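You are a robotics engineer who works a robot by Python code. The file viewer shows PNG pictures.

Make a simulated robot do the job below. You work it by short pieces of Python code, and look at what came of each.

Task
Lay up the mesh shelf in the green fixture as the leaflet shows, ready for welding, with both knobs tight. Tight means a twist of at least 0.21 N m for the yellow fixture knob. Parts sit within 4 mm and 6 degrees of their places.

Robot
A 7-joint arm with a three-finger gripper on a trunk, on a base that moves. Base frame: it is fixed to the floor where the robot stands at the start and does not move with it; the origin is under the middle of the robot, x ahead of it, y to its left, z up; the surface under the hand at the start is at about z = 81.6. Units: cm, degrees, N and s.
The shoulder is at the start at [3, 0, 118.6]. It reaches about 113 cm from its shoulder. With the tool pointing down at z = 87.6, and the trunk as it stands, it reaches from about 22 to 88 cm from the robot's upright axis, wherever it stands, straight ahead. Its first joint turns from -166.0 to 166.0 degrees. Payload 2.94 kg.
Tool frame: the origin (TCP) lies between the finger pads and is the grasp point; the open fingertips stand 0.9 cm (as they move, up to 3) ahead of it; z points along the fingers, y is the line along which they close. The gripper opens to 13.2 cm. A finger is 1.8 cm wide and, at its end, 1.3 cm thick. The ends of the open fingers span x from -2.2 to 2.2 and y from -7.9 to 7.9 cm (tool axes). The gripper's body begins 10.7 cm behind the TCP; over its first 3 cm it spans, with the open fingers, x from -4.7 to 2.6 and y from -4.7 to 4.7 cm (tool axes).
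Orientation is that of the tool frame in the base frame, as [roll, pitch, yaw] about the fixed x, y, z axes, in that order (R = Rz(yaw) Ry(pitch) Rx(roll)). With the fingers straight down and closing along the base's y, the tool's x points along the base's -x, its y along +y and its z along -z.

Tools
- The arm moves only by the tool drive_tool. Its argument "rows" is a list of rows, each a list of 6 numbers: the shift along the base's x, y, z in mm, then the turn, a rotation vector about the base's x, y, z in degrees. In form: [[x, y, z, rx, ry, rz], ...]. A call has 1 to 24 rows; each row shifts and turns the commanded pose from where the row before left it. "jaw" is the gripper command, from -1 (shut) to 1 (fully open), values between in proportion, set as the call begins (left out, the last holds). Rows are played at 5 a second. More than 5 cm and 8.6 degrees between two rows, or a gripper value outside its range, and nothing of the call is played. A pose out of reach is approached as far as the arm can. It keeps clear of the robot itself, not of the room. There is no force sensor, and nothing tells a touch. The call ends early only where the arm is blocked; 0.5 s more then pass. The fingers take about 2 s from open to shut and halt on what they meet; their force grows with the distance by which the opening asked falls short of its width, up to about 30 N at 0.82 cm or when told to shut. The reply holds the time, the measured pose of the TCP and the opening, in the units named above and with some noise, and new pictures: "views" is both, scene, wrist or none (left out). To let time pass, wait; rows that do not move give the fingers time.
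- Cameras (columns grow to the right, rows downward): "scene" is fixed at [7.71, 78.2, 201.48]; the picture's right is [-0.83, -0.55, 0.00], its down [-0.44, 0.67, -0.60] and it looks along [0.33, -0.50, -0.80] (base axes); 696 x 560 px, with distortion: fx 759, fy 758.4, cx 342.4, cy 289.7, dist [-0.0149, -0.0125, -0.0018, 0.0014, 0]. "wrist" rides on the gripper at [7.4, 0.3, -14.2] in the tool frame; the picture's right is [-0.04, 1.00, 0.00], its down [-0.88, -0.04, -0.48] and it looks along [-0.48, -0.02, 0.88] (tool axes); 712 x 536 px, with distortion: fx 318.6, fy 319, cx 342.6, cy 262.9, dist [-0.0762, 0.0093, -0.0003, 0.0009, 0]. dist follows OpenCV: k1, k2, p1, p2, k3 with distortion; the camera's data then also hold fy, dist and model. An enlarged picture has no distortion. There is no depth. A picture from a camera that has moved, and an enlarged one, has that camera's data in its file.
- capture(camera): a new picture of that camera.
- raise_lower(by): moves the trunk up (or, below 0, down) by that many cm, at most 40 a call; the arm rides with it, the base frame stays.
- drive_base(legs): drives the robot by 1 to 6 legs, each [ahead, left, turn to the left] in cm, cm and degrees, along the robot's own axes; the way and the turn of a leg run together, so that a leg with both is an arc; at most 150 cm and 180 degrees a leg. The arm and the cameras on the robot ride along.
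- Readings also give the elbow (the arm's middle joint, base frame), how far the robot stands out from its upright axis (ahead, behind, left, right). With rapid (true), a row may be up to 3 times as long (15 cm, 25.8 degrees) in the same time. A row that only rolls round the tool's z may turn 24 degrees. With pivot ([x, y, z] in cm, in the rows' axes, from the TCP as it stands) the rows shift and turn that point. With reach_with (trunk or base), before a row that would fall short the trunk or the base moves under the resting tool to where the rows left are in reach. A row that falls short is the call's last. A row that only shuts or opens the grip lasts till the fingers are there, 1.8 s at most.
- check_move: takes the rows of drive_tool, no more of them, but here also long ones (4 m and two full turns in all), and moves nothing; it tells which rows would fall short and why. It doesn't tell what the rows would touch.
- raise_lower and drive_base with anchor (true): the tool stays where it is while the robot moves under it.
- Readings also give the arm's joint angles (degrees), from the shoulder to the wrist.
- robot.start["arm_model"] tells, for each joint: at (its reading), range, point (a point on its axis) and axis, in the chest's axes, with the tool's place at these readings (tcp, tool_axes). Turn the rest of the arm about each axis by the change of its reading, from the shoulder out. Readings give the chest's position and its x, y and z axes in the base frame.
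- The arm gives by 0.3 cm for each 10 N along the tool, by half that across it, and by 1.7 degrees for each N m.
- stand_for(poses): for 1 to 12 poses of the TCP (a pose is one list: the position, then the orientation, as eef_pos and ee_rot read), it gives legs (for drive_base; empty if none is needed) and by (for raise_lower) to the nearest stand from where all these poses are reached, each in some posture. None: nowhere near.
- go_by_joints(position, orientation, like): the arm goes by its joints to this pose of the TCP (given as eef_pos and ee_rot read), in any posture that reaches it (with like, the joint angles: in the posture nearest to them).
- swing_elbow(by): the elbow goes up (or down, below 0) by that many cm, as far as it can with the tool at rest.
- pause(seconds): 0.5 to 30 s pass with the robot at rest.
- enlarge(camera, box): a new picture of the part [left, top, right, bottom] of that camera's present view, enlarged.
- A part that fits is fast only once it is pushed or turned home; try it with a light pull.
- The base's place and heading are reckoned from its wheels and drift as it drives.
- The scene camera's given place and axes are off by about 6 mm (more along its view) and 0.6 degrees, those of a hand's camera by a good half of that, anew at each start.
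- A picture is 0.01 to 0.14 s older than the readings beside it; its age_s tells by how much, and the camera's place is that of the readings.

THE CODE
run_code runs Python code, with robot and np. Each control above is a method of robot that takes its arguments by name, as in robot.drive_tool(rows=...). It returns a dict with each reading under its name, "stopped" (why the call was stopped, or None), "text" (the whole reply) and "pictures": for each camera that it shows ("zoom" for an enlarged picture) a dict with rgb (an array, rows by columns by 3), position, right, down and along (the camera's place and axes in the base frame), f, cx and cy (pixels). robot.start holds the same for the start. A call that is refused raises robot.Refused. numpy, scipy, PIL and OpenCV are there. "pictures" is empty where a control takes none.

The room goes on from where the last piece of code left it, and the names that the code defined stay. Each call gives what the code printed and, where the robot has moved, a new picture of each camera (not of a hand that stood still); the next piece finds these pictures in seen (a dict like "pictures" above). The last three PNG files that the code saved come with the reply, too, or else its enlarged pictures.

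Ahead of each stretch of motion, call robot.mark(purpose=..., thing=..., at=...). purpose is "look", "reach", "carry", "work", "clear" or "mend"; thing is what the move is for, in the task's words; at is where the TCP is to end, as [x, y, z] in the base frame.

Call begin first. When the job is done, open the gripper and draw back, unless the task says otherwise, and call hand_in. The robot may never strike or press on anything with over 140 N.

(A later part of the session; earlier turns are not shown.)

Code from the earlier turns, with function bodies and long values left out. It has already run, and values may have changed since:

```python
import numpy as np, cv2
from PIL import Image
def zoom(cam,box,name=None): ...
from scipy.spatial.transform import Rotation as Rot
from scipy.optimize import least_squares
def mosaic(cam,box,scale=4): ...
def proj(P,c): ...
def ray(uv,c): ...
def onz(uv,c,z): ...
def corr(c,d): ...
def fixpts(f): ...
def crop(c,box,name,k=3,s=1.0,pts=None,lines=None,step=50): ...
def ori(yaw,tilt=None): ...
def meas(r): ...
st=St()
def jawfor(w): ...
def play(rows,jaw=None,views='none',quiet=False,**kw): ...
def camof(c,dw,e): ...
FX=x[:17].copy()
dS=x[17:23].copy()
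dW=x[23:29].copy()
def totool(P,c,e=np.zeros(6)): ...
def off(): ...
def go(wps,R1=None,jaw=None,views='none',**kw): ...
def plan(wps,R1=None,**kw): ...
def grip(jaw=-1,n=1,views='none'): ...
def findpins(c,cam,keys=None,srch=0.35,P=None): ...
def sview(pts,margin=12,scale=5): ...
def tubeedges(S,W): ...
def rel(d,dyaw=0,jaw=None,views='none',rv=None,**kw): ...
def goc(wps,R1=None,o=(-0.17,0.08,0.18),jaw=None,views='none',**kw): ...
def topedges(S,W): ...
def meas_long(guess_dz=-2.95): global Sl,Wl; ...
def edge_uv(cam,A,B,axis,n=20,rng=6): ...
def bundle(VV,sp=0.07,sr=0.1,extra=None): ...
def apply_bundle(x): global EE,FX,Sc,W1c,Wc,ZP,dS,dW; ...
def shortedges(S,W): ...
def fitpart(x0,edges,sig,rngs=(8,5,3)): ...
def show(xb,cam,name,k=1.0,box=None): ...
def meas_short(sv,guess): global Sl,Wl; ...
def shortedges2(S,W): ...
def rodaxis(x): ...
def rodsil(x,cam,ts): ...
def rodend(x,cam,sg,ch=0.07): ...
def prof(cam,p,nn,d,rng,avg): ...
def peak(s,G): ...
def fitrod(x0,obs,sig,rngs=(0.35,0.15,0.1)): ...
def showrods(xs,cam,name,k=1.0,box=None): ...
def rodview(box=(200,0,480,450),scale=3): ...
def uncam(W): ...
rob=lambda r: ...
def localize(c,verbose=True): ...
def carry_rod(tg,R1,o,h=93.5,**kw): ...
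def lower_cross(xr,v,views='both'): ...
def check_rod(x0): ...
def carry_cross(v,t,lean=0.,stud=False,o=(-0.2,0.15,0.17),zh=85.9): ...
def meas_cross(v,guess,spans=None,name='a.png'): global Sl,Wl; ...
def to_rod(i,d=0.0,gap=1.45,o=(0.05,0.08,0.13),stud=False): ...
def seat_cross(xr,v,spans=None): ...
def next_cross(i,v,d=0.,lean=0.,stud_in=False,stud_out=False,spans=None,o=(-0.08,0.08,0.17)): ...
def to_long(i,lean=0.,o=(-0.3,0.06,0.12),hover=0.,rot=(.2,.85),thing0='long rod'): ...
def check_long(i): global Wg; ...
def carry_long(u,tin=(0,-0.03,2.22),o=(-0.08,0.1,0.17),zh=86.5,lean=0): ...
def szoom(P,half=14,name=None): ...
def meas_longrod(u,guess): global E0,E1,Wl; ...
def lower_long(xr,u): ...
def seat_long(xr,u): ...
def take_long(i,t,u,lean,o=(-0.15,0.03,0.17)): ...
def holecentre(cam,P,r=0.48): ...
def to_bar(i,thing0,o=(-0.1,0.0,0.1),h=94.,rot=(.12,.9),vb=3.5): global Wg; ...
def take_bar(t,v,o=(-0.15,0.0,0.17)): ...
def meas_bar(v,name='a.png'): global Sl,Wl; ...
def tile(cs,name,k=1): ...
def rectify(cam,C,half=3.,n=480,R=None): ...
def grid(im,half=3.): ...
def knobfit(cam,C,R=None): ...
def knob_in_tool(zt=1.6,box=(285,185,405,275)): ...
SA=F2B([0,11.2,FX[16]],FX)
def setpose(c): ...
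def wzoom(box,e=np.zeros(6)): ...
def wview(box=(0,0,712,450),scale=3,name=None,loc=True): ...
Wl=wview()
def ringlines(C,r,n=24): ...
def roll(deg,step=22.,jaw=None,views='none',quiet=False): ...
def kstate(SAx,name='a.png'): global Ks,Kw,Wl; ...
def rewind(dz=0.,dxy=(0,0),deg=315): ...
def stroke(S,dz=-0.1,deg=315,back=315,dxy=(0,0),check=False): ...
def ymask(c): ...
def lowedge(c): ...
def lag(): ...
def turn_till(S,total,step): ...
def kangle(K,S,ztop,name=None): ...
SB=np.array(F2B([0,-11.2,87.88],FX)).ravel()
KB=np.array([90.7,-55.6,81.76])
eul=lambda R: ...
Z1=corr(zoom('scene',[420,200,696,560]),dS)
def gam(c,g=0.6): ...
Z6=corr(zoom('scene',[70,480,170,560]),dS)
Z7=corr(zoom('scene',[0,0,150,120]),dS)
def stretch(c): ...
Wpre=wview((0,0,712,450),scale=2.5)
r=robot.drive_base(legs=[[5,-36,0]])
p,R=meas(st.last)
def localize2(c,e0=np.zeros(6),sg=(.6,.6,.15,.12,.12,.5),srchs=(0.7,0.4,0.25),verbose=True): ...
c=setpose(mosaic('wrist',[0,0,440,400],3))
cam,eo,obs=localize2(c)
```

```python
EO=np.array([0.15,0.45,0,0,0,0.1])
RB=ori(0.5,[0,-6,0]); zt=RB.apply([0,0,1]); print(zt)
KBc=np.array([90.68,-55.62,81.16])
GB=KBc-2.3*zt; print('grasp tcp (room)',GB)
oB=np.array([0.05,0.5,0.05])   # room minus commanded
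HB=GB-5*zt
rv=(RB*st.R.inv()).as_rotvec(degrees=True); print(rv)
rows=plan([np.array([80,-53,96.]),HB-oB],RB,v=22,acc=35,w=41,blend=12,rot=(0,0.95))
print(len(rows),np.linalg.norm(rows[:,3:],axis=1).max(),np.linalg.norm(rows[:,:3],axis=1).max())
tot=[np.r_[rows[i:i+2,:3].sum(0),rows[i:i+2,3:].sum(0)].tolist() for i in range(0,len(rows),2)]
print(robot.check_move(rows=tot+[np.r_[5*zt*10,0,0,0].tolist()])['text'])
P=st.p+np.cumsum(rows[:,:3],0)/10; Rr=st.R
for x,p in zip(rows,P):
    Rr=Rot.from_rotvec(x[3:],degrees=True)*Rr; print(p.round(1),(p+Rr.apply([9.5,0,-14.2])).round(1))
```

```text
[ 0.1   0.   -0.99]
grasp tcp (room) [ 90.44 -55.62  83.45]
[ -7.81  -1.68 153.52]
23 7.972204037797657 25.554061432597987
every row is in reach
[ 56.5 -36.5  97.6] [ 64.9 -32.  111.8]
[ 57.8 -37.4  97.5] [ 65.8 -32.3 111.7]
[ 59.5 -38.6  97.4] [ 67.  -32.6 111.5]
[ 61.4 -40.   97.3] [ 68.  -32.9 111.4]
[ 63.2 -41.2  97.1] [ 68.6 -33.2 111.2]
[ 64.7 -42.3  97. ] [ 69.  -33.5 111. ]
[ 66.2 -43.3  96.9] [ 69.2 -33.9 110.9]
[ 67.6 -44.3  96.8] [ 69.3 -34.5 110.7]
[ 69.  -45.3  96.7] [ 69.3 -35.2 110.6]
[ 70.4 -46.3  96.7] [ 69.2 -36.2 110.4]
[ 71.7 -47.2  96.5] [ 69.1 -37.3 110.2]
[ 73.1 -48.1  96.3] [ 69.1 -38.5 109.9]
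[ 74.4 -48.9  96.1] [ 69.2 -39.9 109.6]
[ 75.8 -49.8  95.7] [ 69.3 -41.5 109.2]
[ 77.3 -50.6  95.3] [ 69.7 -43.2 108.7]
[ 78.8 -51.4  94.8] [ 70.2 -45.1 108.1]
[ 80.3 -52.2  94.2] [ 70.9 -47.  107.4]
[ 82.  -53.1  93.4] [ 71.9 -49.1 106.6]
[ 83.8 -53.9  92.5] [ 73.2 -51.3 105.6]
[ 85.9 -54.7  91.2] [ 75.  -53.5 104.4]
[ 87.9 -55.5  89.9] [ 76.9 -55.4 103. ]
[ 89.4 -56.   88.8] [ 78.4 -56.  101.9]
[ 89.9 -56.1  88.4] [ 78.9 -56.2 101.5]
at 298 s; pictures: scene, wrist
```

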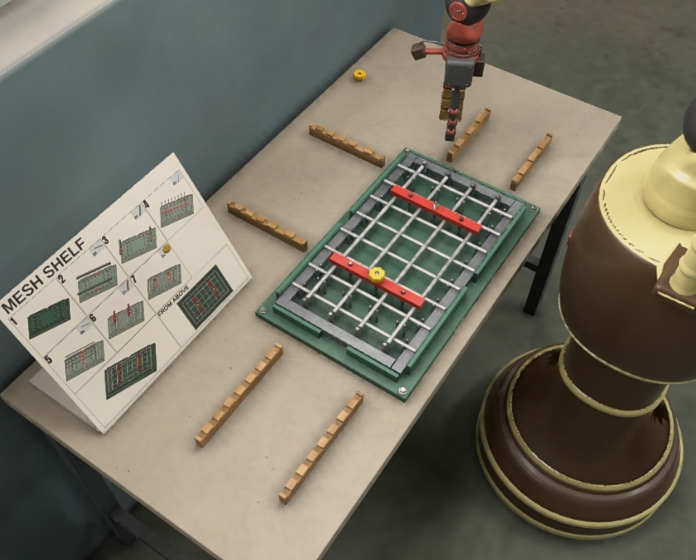

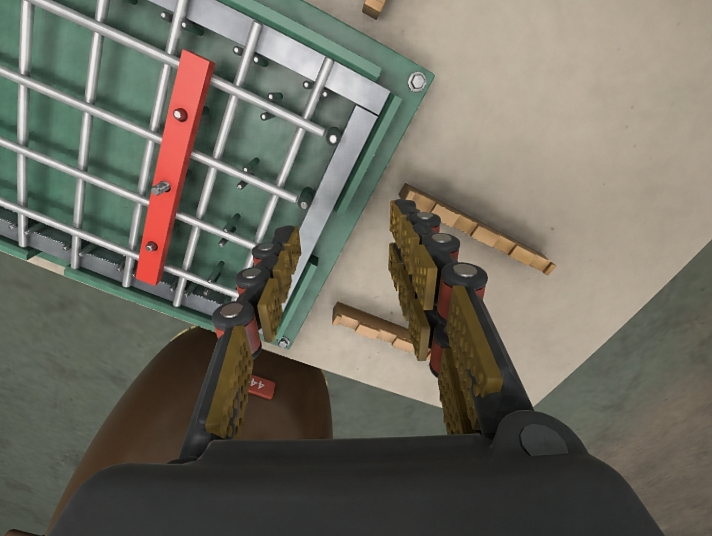

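```python
robot.mark(purpose='reach',thing='second yellow knob',at=GB.round(1).tolist())
play(rows)
u=proj(KB,camof(setpose(zoom('wrist',[0,0,712,536])),dW,EO))[0]; print(u)
Kw=wzoom([int(u[0]-45),int(u[1]-34),int(u[0]+45),int(u[1]+34)],EO)
print(kangle(Kw,KB,81.76,'c.png'))
Hs=szoom(st.p+[0,0,6],60); tile([Kw,Hs],'a.png')
```

```text
t 304.1 n 23 cmd [ 89.87 -56.12  88.37] meas-cmd [-0.24 -0.06  0.04] [0.05 0.2  0.1 ] gap 5.19 j [13.9, 62.1, 12.6, 43.2, 1.9, 56.0, -15.5] base [4.84, -36.52, -0.3] [5.67, -36.72, 118.82]
[346.55 223.11]
[-0.07 -0.12  1.5  23.02  0.07]
Traceback (most recent call last):
  File "code122", line 6, in <module>
    Hs=szoom(st.p+[0,0,6],60); tile([Kw,Hs],'a.png')
  File "code65", line 4, in szoom
    u=proj(P,SC)[0]; return corr(zoom('scene',[int(u[0]-half*1.24),int(u[1]-half),int(u[0]+half*1.24),int(u[1]+half)],name),dS)
                                 ~~~~^^^^^^^^^^^^^^^^^^^^^^^^^^^^^^^^^^^^^^^^^^^^^^^^^^^^^^^^^^^^^^^^^^^^^^^^^^^^^^^^^^^^^^
  File "code2", line 3, in zoom
    r=robot.enlarge(camera=cam,box=box)
Refused: -30 is not a number from 0 to 560
at 304 s; pictures: scene, wrist, c.png
```

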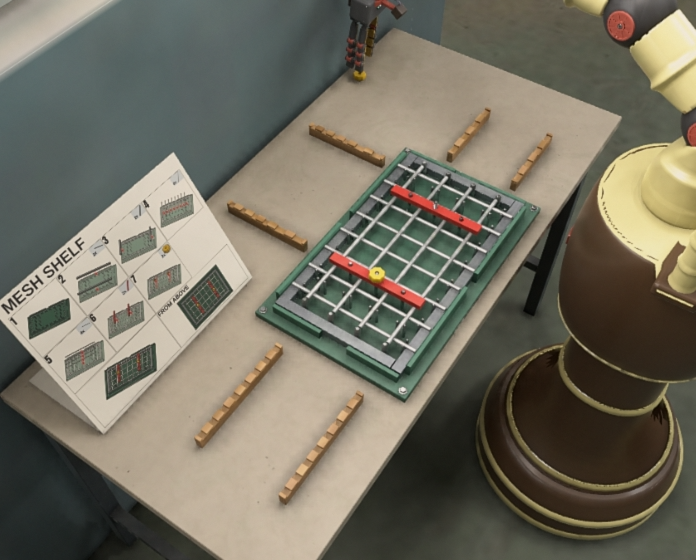

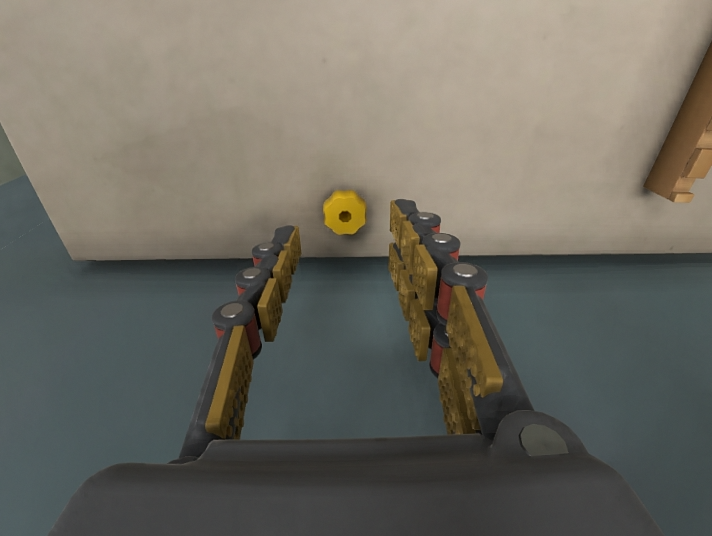

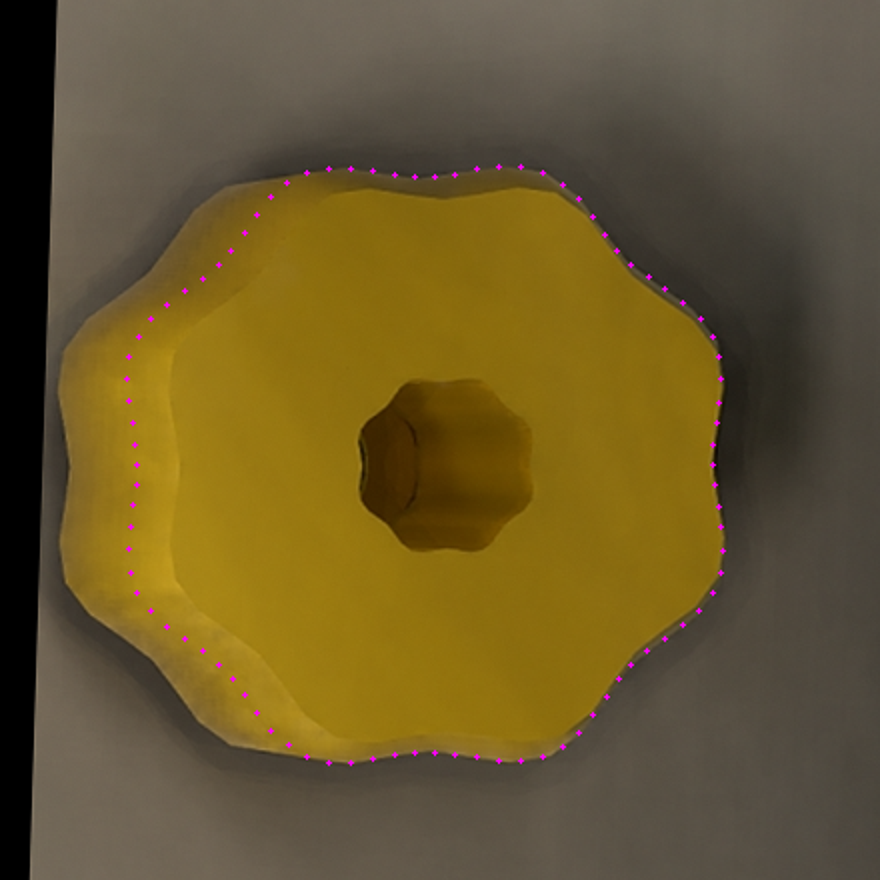

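```python
Pk=KB+[0.03,-0.125,0]
print('knob top in tool',totool(Pk,Kw,EO))
T=Kw['tcp']+EO[:3]; print('tcp',T,'T-cmd',T-st.p)
Gt=Pk-[0,0,0.6]-2.3*zt; print('move',Gt-T)
Hs=corr(zoom('scene',[305,0,415,90]),dS)
Rt=Kw['Rt']; pts=np.array([T+Rt.apply([x,y,2.88]) for x,y in[(-2.2,2.6),(2.2,2.6),(-.9,-2.6),(.9,-2.6)]])
crop(Hs,[0,0,5000,5000],'a.png',k=1.5,pts=pts,step=100);
```

```text
knob top in tool [0.08 0.06 6.47]
tcp [ 90.15 -55.79  88.21] T-cmd [ 0.29  0.33 -0.16]
move [ 0.34  0.06 -4.76]
at 304 s; pictures: a.png
```

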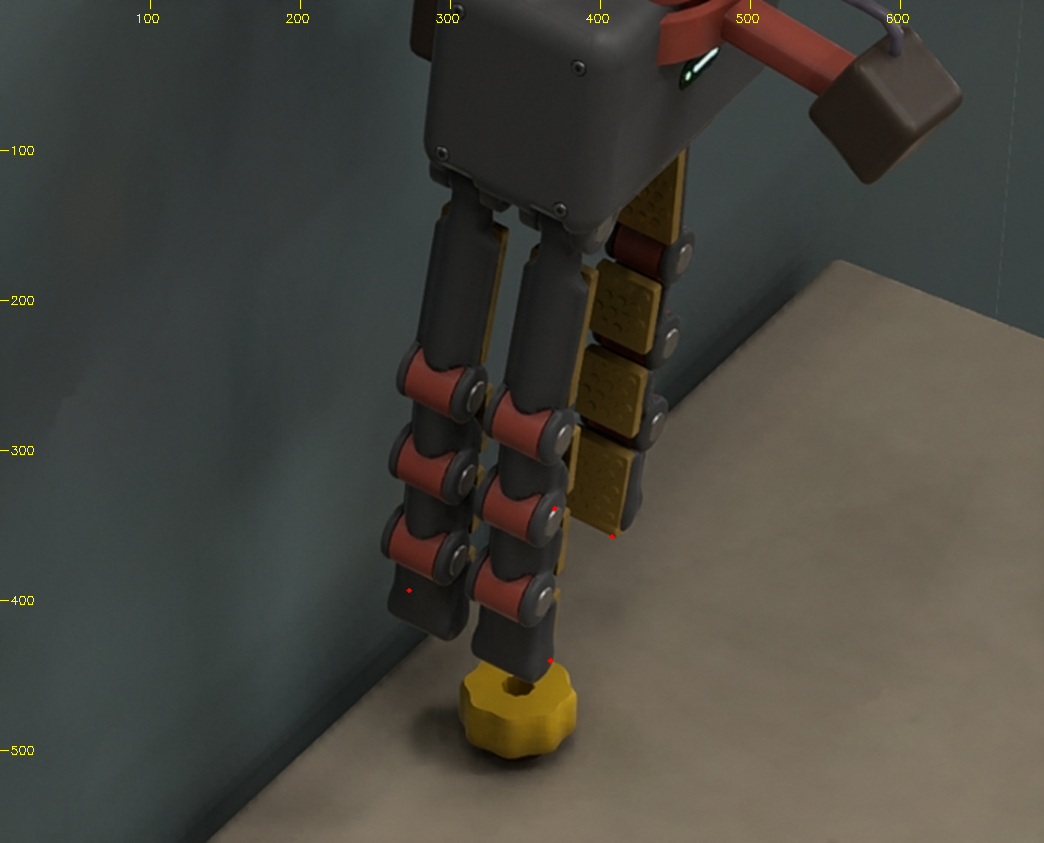

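```python
play(plan([st.p+[0.34,0.06,-4.72]],None,v=8,acc=20),jaw=jawfor(4.6))
Kw=wzoom([285,185,405,275],EO); Ks=szoom(KB+[0,0,1],20)
C=Kw['tcp']+EO[:3]; print('tcp',C)
im=rectify(Kw,Pk,2.2,440); Image.fromarray(grid(im,2.2)).resize((880,880)).save('c.png')
print('knob top in tool',totool(Pk,Kw,EO))
tile([Kw,Ks],'a.png')
```

```text
t 305.6 n 5 cmd [ 90.21 -56.06  83.65] meas-cmd [ 0.   -0.17 -0.11] [-0.25 -0.   -0.03] gap 4.59 j [13.7, 66.8, 12.5, 40.5, 1.5, 53.9, -15.3] base [4.84, -36.52, -0.3] [5.68, -36.72, 118.81]
tcp [ 90.45 -55.7   83.39]
knob top in tool [-0.11 -0.02  1.65]
at 306 s; pictures: scene, wrist, c.png, a.png
```

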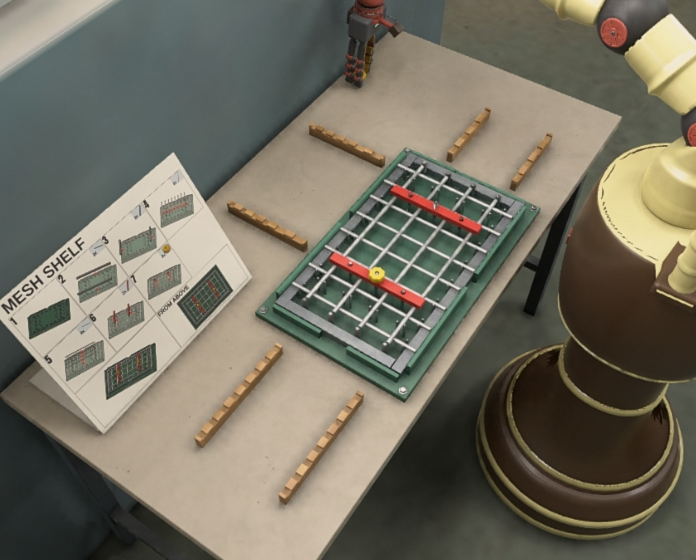

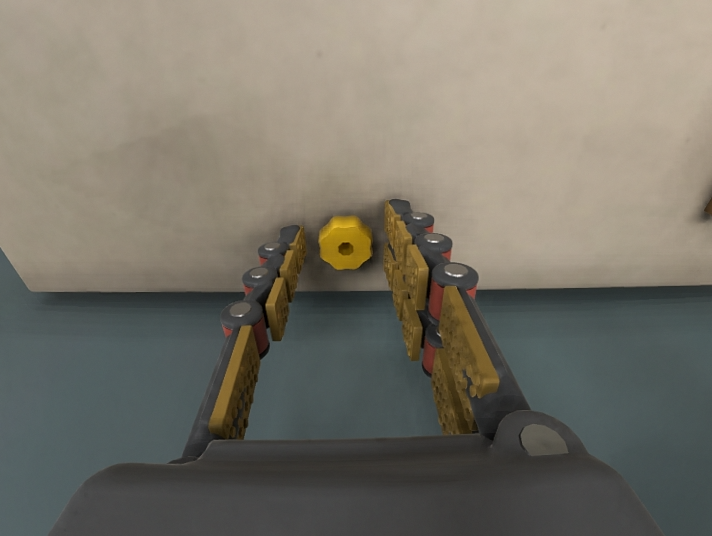

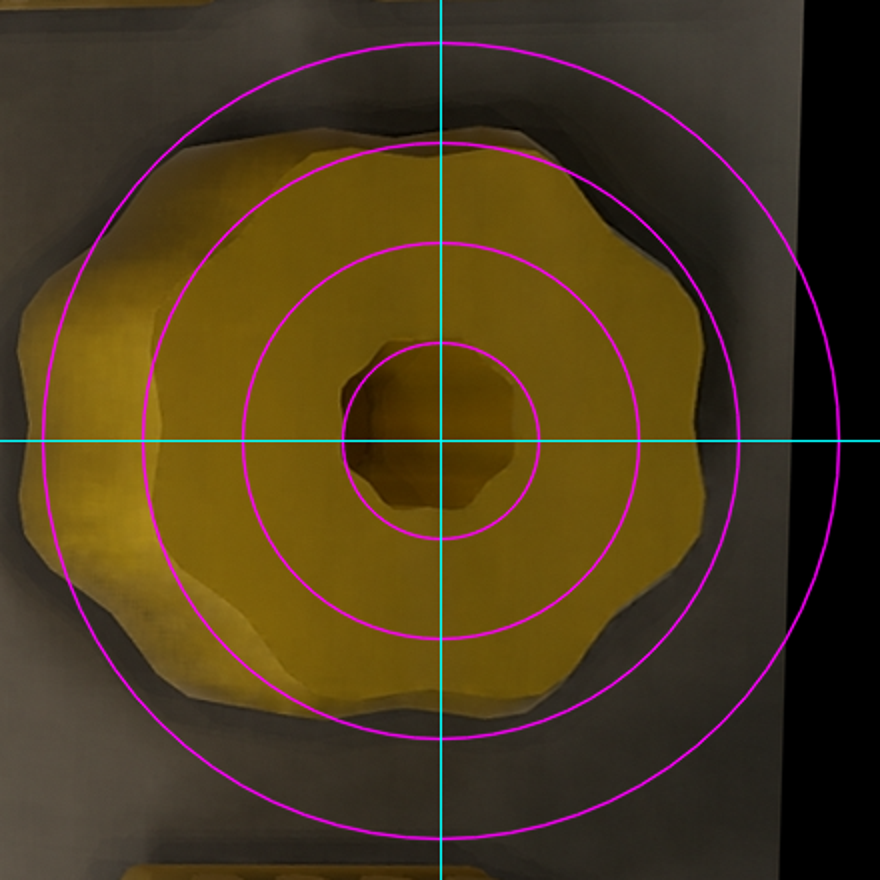

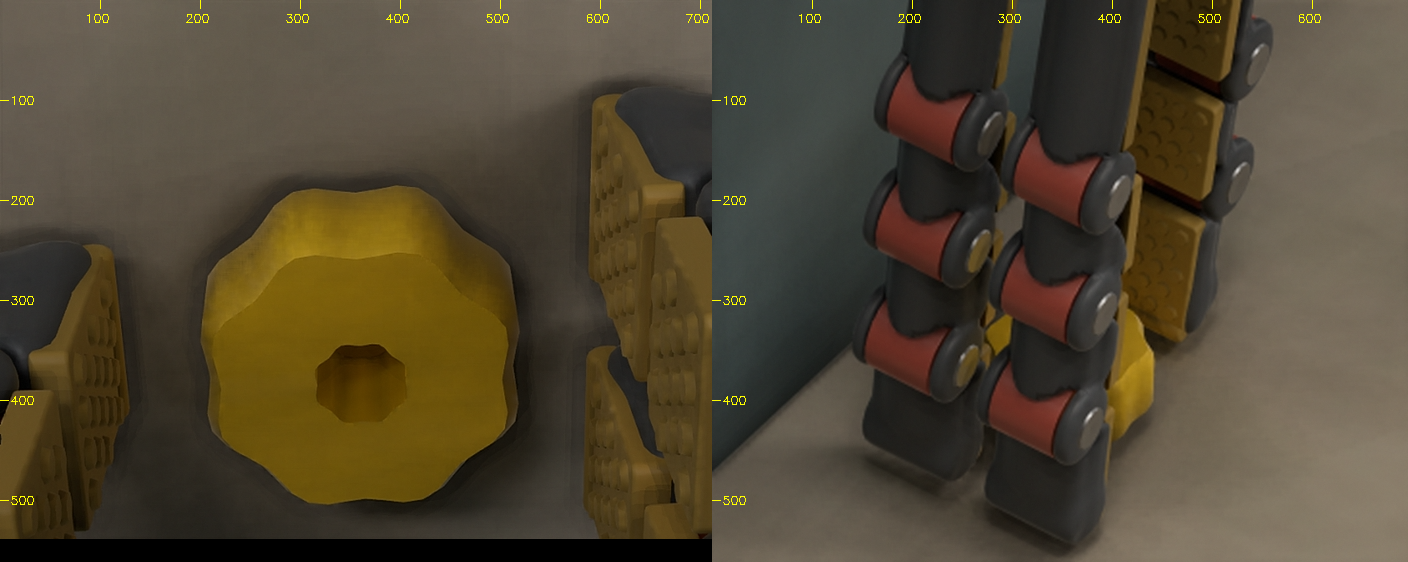

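```python
grip(-1)
if st.last['finger_gap']>3.2: grip(-1)
Kg=wzoom([285,185,405,275],EO)
robot.mark(purpose='carry',thing='second yellow knob to the right stud',at=[51.0,-21.9,92.0])
play(plan([st.p+[-0.4,0,3],st.p+[-6,4,9]],None,v=20,acc=35,blend=2.5,rv=[0,0,16],rot=(0.45,1)))
Kw=wzoom([285,185,405,275],EO); Ks=szoom(st.p+[0,0.4,-1.5],20)
tile([Kg,Kw,Ks],'a.png')
```

```text
t 306.7 n 1 cmd [ 90.21 -56.06  83.65] meas-cmd [ 0.02 -0.2  -0.1 ] [-0.15  0.2   0.08] gap 2.84 j [13.7, 67.1, 12.3, 40.2, 1.5, 54.4, -15.3] base [4.84, -36.52, -0.3] [5.68, -36.72, 118.81]
t 308.6 n 7 cmd [ 84.21 -52.06  92.65] meas-cmd [ 0.09 -0.21 -0.14] [ 0.02  0.11 -0.2 ] gap 2.84 j [12.5, 46.6, 19.4, 58.2, 3.8, 50.4, -31.2] base [4.84, -36.52, -0.3] [5.63, -36.7, 118.81]
at 309 s; pictures: scene, wrist
```

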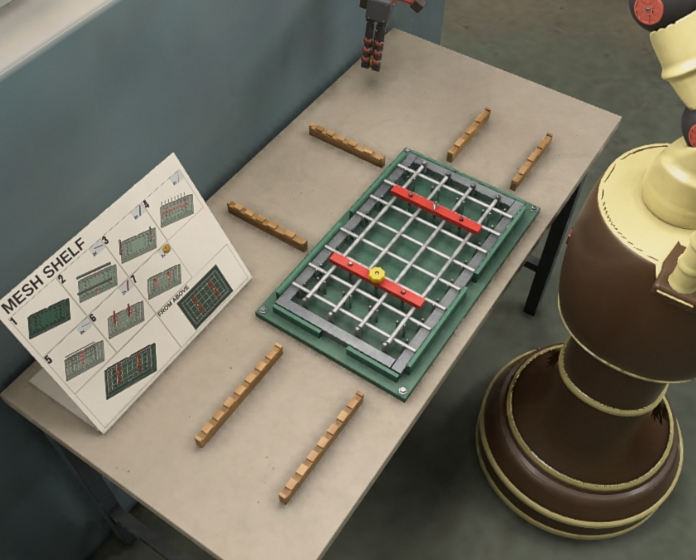

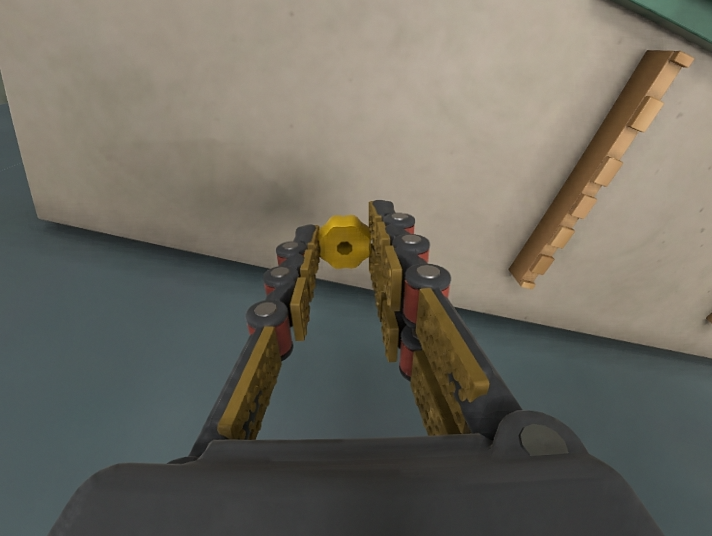

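```python
tile([Kg,Kw],'b.png')
Rk=st.R*RB.inv()   # level frame riding with the hand
T=Kw['tcp']+EO[:3]
C=T+Kw['Rt'].apply([0,0,1.65]); c,rr=knobfit(Kw,C,Rk); Ptop=C+Rk.apply([c[0],c[1],0]); kt=totool(Ptop,Kw,EO); print('knob top in tool',kt,rr)
RF=Rot.from_euler('z',182.5,degrees=True)*RB
ktop=np.array([kt[0],0,kt[2]])
oS=np.array([0.0,0.45,0.0])
HS=SB+[0,0,0.85+1.76]-RF.apply(ktop); print(HS)
rows=plan([np.array([60,-30.5,97.]),HS-oS+[0,0,3],HS-oS],RF,v=22,acc=35,w=41.5,blend=[8,(5,2)],rot=(0,0.95))
print(len(rows),np.linalg.norm(rows[:,3:],axis=1).max(),np.linalg.norm(rows[:,:3],axis=1).max(),rows[:,3:].sum(0))
print((st.p+np.cumsum(rows[:,:3],0)/10).round(1))
```

```text
knob top in tool [ 0.06 -0.02  1.64] 0.39710290557417216
[ 51.05 -21.86  92.13]
Traceback (most recent call last):
  File "code126", line 9, in <module>
    rows=plan([np.array([60,-30.5,97.]),HS-oS+[0,0,3],HS-oS],RF,v=22,acc=35,w=41.5,blend=[8,(5,2)],rot=(0,0.95))
  File "code19", line 6, in plan
    return _plan(wps,R1,**kw)
  File "code11", line 20, in plan
    bl=blend[i-1] if np.ndim(blend) else blend
                     ~~~~~~~^^^^^^^
ValueError: setting an array element with a sequence. The requested array has an inhomogeneous shape after 1 dimensions. The detected shape was (2,) + inhomogeneous part.
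at 309 s; pictures: b.png
```

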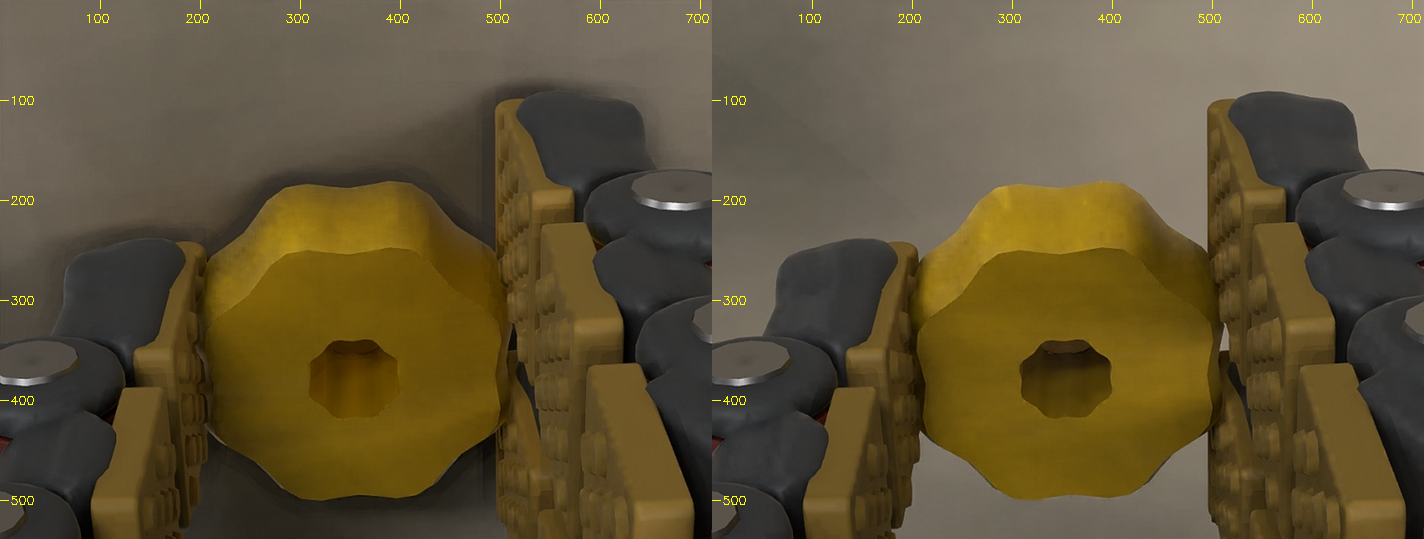

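```python
d=ray(np.array([[354,379.]]),Kw)[0]; o_t=totool(Kw['position'],Kw,EO); d_t=totool(Kw['position']+d,Kw,EO)-o_t
ktop=o_t+d_t*(1.65-o_t[2])/d_t[2]; print('knob top in tool',ktop)
HS=SB+[0,0,0.85+1.76]-RF.apply(ktop); print(HS)
rows=plan([np.array([60,-30.5,97.]),HS-oS+[0,0,3],HS-oS],RF,v=22,acc=35,w=41.5,blend=[(8,8),(5,2)],rot=(0,0.95))
print(len(rows),np.linalg.norm(rows[:,3:],axis=1).max(),np.linalg.norm(rows[:,:3],axis=1).max(),rows[:,3:].sum(0))
print((st.p+np.cumsum(rows[:,:3],0)/10).round(1))
tot=[rows[i:i+3].sum(0).tolist() for i in range(0,len(rows),3)]
print(robot.check_move(rows=tot+[[0,0,-20,0,0,0]]+[[0,0,0,0,0,-32.5]]*10)['text'])
```

```text
knob top in tool [-0.    0.    1.65]
[ 51.11 -21.86  92.13]
24 8.20889604280777 28.13840704932645 [ -0.    0.  166.5]
[[ 83.7 -51.6  92.7]
 [ 82.4 -50.5  93. ]
 [ 80.7 -48.9  93.3]
 [ 78.8 -47.2  93.6]
 [ 77.1 -45.7  93.9]
 [ 75.5 -44.3  94.2]
 [ 74.1 -43.   94.5]
 [ 72.7 -41.8  94.7]
 [ 71.3 -40.6  95. ]
 [ 70.  -39.4  95.2]
 [ 68.7 -38.2  95.4]
 [ 67.4 -37.1  95.7]
 [ 66.1 -35.9  95.9]
 [ 64.7 -34.7  96.1]
 [ 63.4 -33.5  96.3]
 [ 62.  -32.3  96.4]
 [ 60.6 -31.   96.5]
 [ 59.1 -29.6  96.5]
 [ 57.4 -28.1  96.4]
 [ 55.7 -26.5  96.1]
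 [ 53.6 -24.6  95.6]
 [ 51.7 -22.9  94.6]
 [ 51.1 -22.3  92.8]
 [ 51.1 -22.3  92.1]]
every row is in reach
at 309 s; pictures: scene, wrist
```

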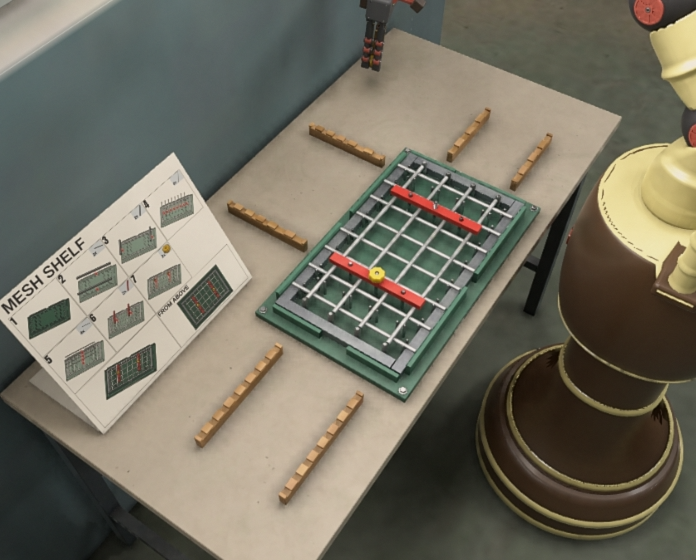

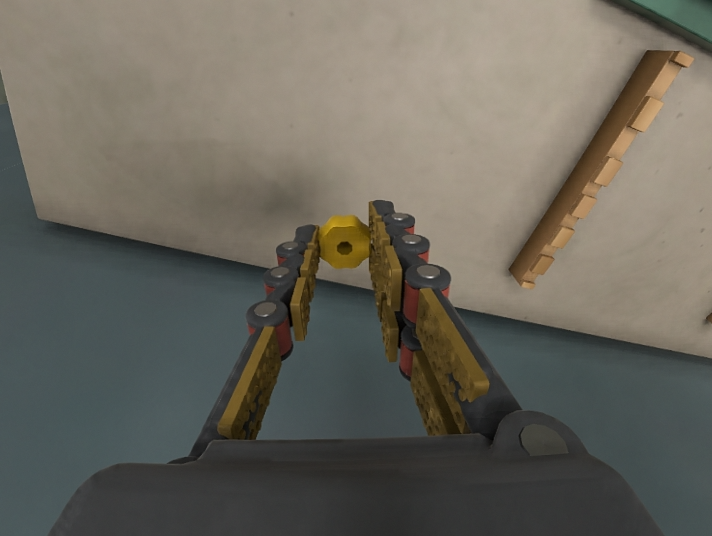

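```python
play(rows)
def wloc(e0=None):
    c=setpose(mosaic('wrist',[0,0,712,450],2.5))
    cam,e,obs=localize2(c,e0=EO if e0 is None else e0,sg=(.2,.2,.12,.1,.1,.15),srchs=(0.5,0.25)); cam['e']=e; cam['obs']=obs; return cam
def kstateB(name='a.png'):
    global Kw,Ks,Wl,Tt,Rtt
    Wl=wloc(); Kw=wzoom([285,185,405,275],Wl['e']); Ks=szoom(SB+[0,0,1.0],20)
    Tt=Wl['tcp']+Wl['e'][:3]; Rtt=Rot.from_rotvec(Wl['e'][3:],degrees=True)*Wl['Rt']
    print('tcp-stud',Tt-SB,'ktop-stud',Tt+Rtt.apply(ktop)-SB,'cmd ktop-stud',st.p+st.R.apply(ktop)-SB,'rot-cmd',(Rtt*st.R.inv()).as_rotvec(degrees=True))
    tile([Kw,Ks],name)
kstateB()
```

```text
t 314.6 n 24 cmd [ 51.11 -22.31  92.13] meas-cmd [-0.04 -0.16 -0.01] [ 0.04  0.1  -0.01] gap 2.84 j [-17.1, 9.5, 39.4, 100.7, 2.9, 36.0, -168.5] base [4.84, -36.52, -0.3] [5.31, -36.27, 118.69]
pins 9 / 10 rms 0.48 tool err [ 0.25  0.2  -0.02 -0.02 -0.02  0.2 ]
tcp-stud [ 0.13 -0.16  4.01] ktop-stud [-0.04 -0.17  2.36] cmd ktop-stud [ 0.   -0.45  2.61] rot-cmd [ 0.15 -0.01  0.03]
at 315 s; pictures: scene, wrist, a.png
```

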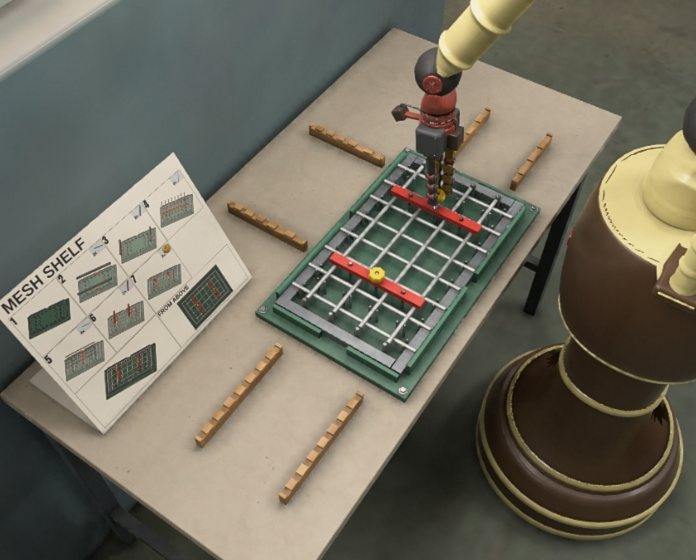

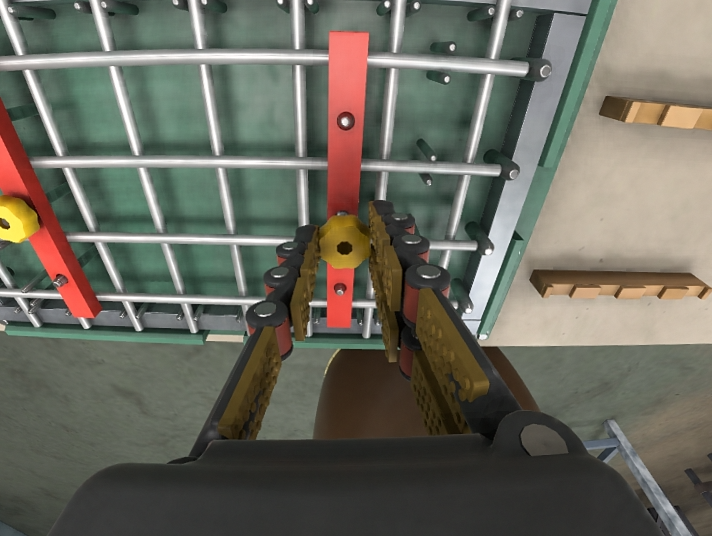

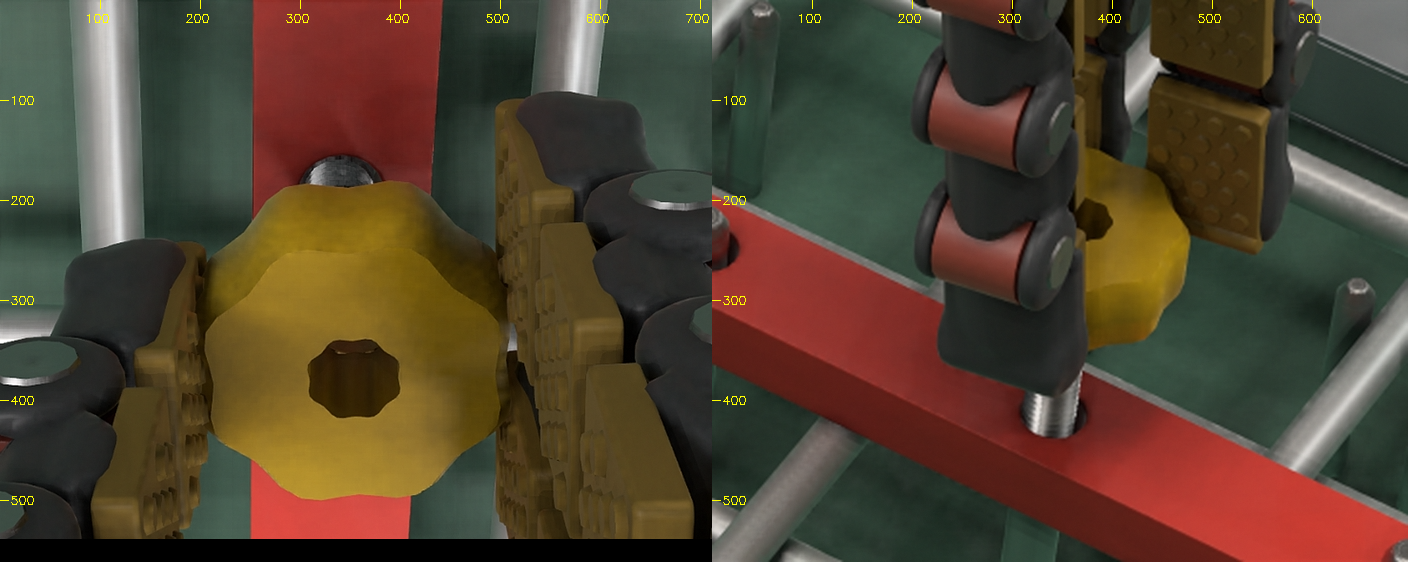

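```python
Pt=Tt+Rtt.apply(ktop)
print('pred in scene',proj(np.array([Pt,SB,SB-[0,0,1.46]]),Ks),'pred in wrist',proj(np.array([Pt,SB,SB-[0,0,1.46]]),Kw))
a=np.radians(np.arange(0,360,15)); ring=lambda C,r:C+np.c_[r*np.cos(a),r*np.sin(a),0*a]
o1=crop(Ks,[200,100,560,480],'c.png',k=2,pts=np.r_[ring(Pt,.44),ring(Pt,1.42),ring(SB-[0,0,1.46],.3)])
o2=crop(Kw,[180,120,540,500],'c.png',k=2,pts=np.r_[ring(Pt,.44),ring(SB-[0,0,1.46],.3),ring(SB-[0,0,1.46],.45)])
Image.fromarray(np.hstack([o1,o2])).save('c.png')
```

```text
pred in scene [[369.75 222.05]
 [345.65 340.69]
 [335.9  408.99]] pred in wrist [[354.   379.  ]
 [337.32 256.24]
 [337.71 193.91]]
at 315 s; pictures: c.png
```

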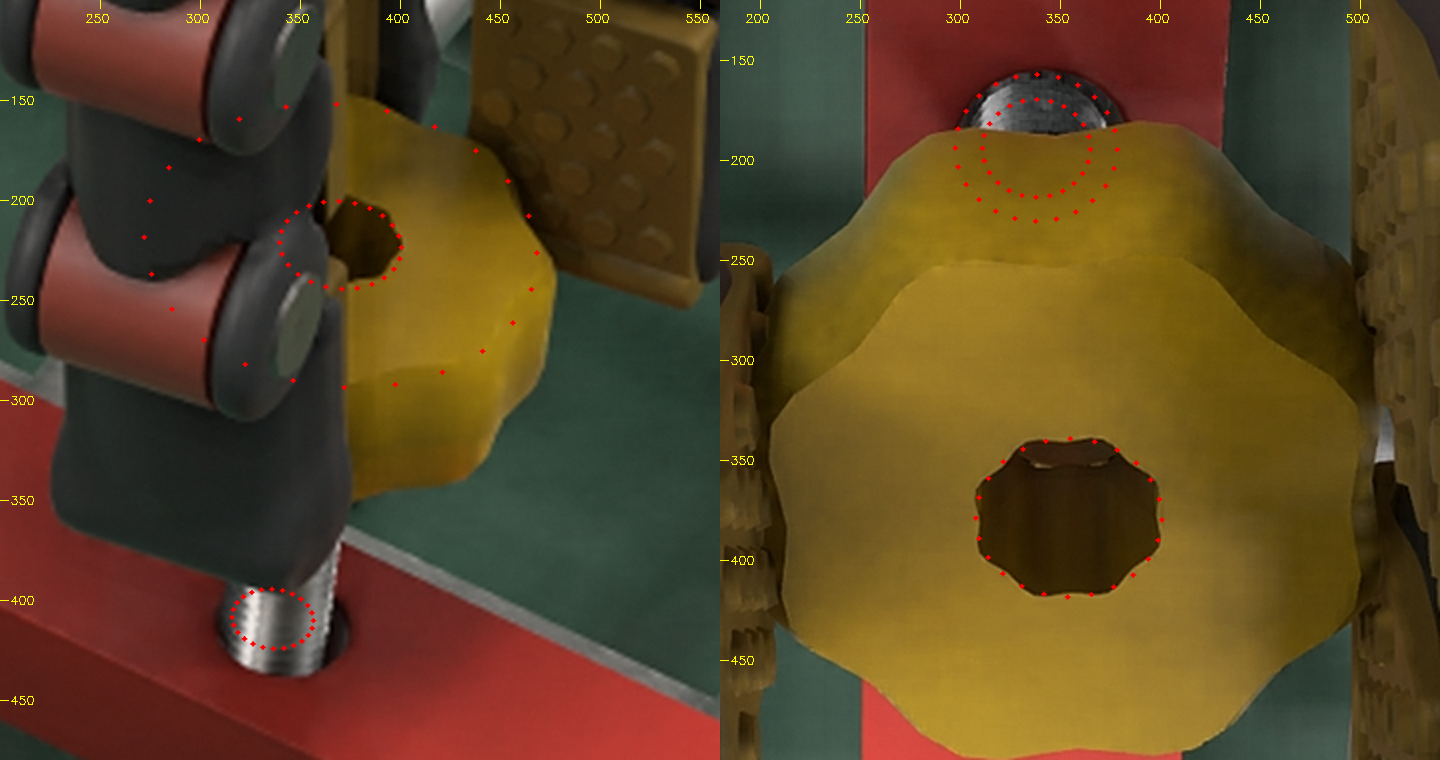

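```python
rel([0.03,0.14,-0.3]); kstateB()
```

```text
t 315.4 n 2 cmd [ 51.14 -22.17  91.83] meas-cmd [-0.08 -0.07 -0.24] [ 0.04  0.1  -0.01] gap 2.84 j [-17.3, 9.9, 39.6, 100.5, 2.9, 35.7, -168.2] base [4.84, -36.52, -0.3] [5.32, -36.25, 118.69]
pins 9 / 9 rms 0.45 tool err [ 0.28  0.4   0.06  0.02 -0.    0.12]
tcp-stud [0.2  0.05 3.69] ktop-stud [0.02 0.04 2.05] cmd ktop-stud [ 0.03 -0.31  2.31] rot-cmd [0.08 0.07 0.06]
at 315 s; pictures: scene, wrist, a.png
```

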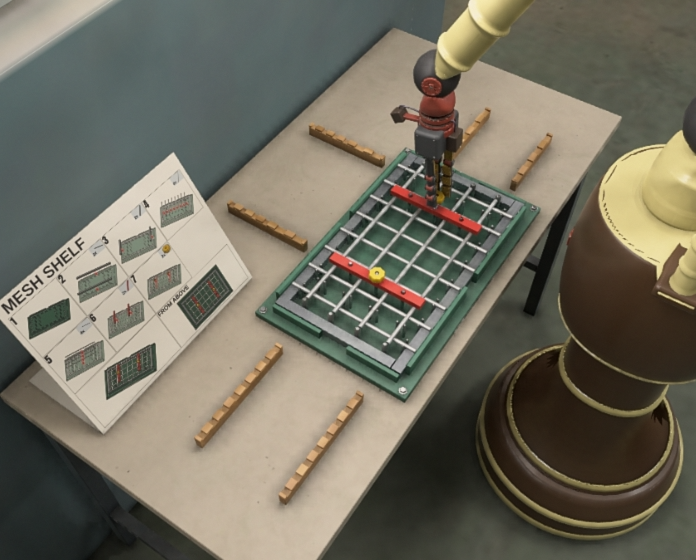

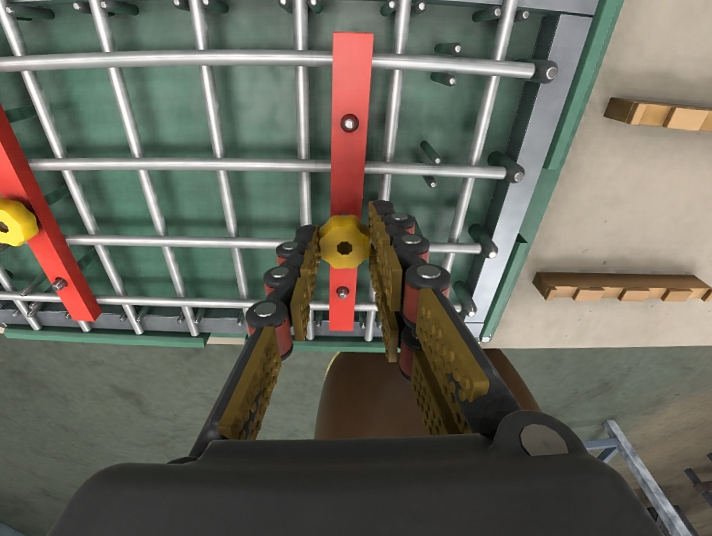

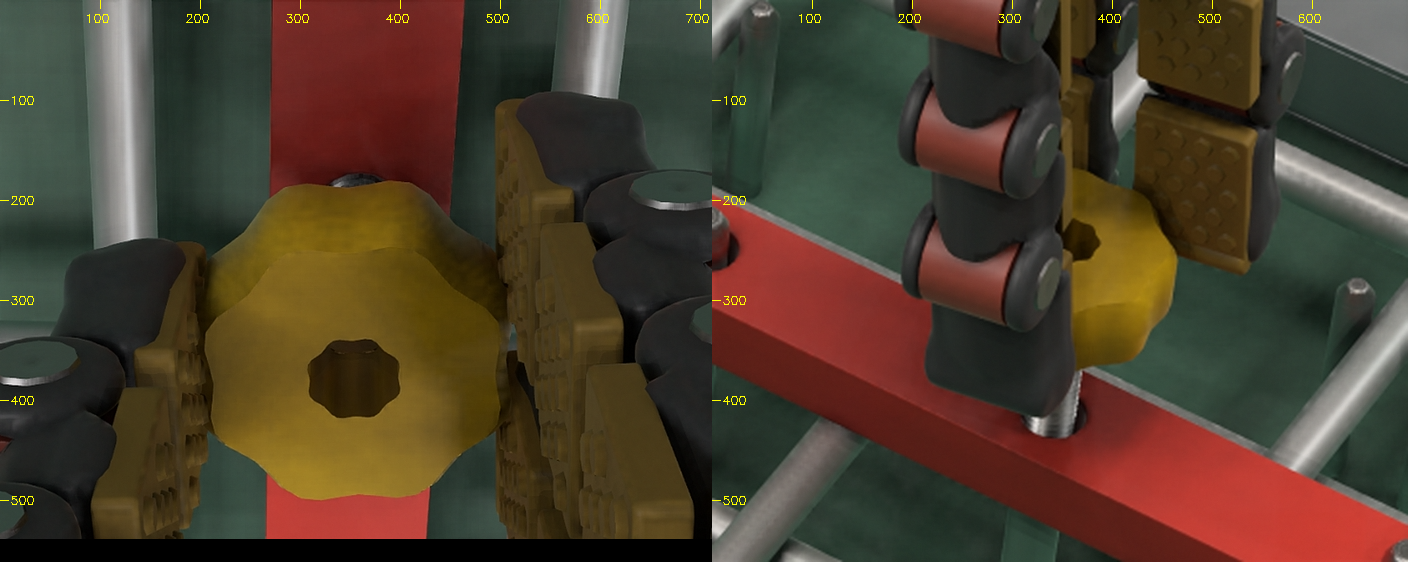

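```python
rel([-0.02,-0.05,-0.8],v=2.5); kstateB()
```

```text
t 316.2 n 3 cmd [ 51.12 -22.22  91.03] meas-cmd [ 0.05 -0.07 -0.03] [ 0.04  0.1  -0.01] gap 2.84 j [-17.2, 10.5, 39.9, 100.2, 3.0, 35.0, -168.4] base [4.84, -36.52, -0.3] [5.33, -36.25, 118.69]
pins 12 / 13 rms 0.5 tool err [0.18 0.32 0.06 0.01 0.01 0.2 ]
tcp-stud [0.18 0.02 2.96] ktop-stud [0.01 0.01 1.32] cmd ktop-stud [ 0.01 -0.36  1.51] rot-cmd [0.06 0.11 0.05]
at 316 s; pictures: scene, wrist, a.png
```

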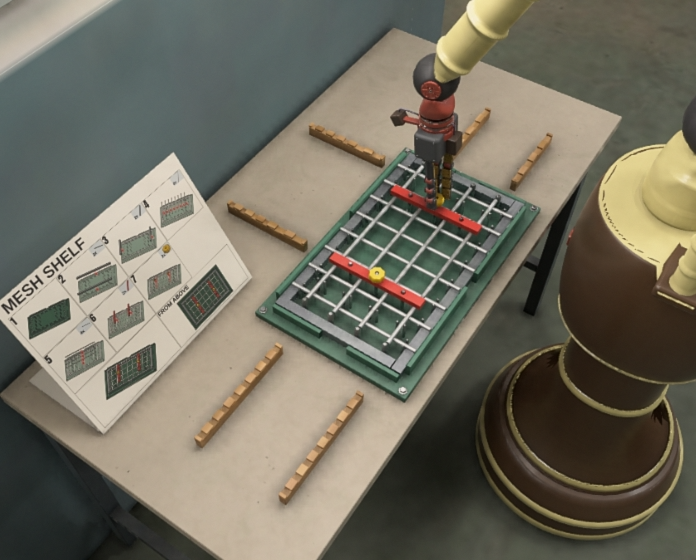

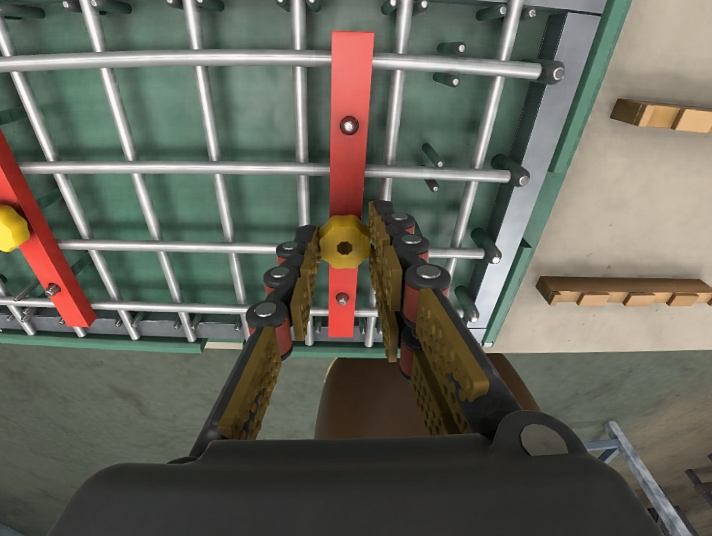

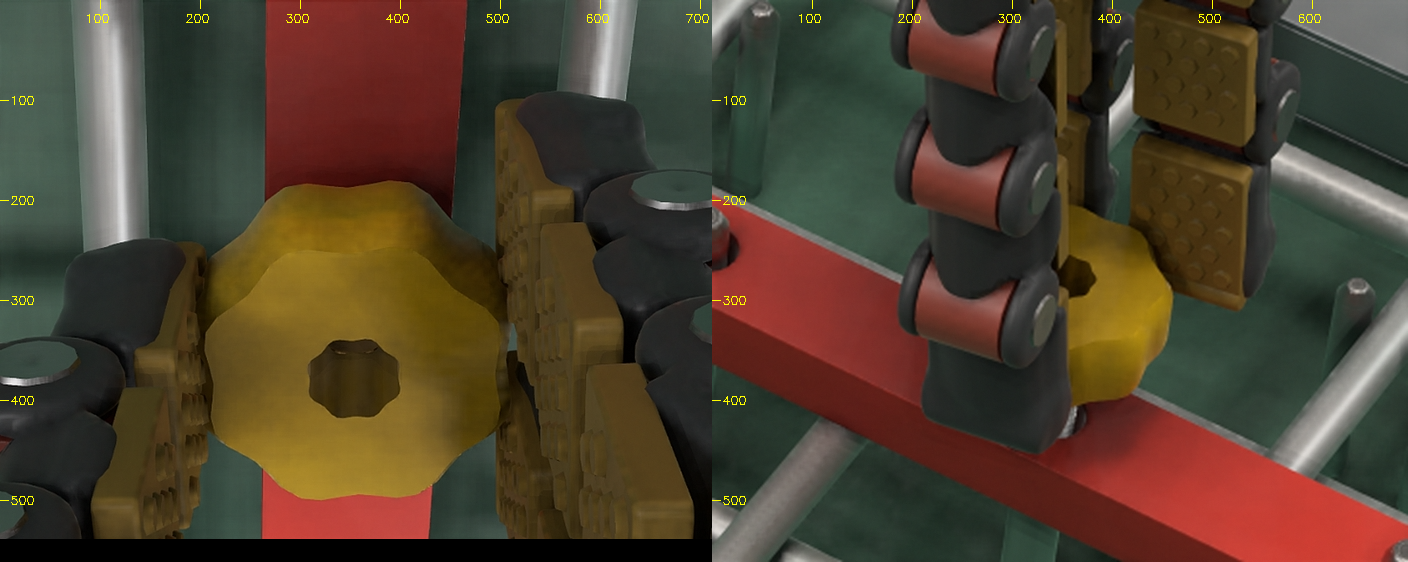

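```python
rel([0,-0.01,-0.97],v=2.5); kstateB()
```

```text
t 316.9 n 3 cmd [ 51.12 -22.23  90.06] meas-cmd [ 0.08 -0.08  0.22] [ 0.04  0.1  -0.01] gap 2.84 j [-17.2, 11.3, 40.3, 99.8, 3.1, 34.4, -168.6] base [4.84, -36.52, -0.3] [5.18, -36.28, 118.88]
pins 8 / 9 rms 0.48 tool err [ 0.18  0.29 -0.   -0.   -0.01  0.17]
tcp-stud [0.16 0.   2.41] ktop-stud [-0.01 -0.    0.77] cmd ktop-stud [ 0.01 -0.37  0.54] rot-cmd [0.09 0.06 0.02]
at 317 s; pictures: scene, wrist, a.png
```

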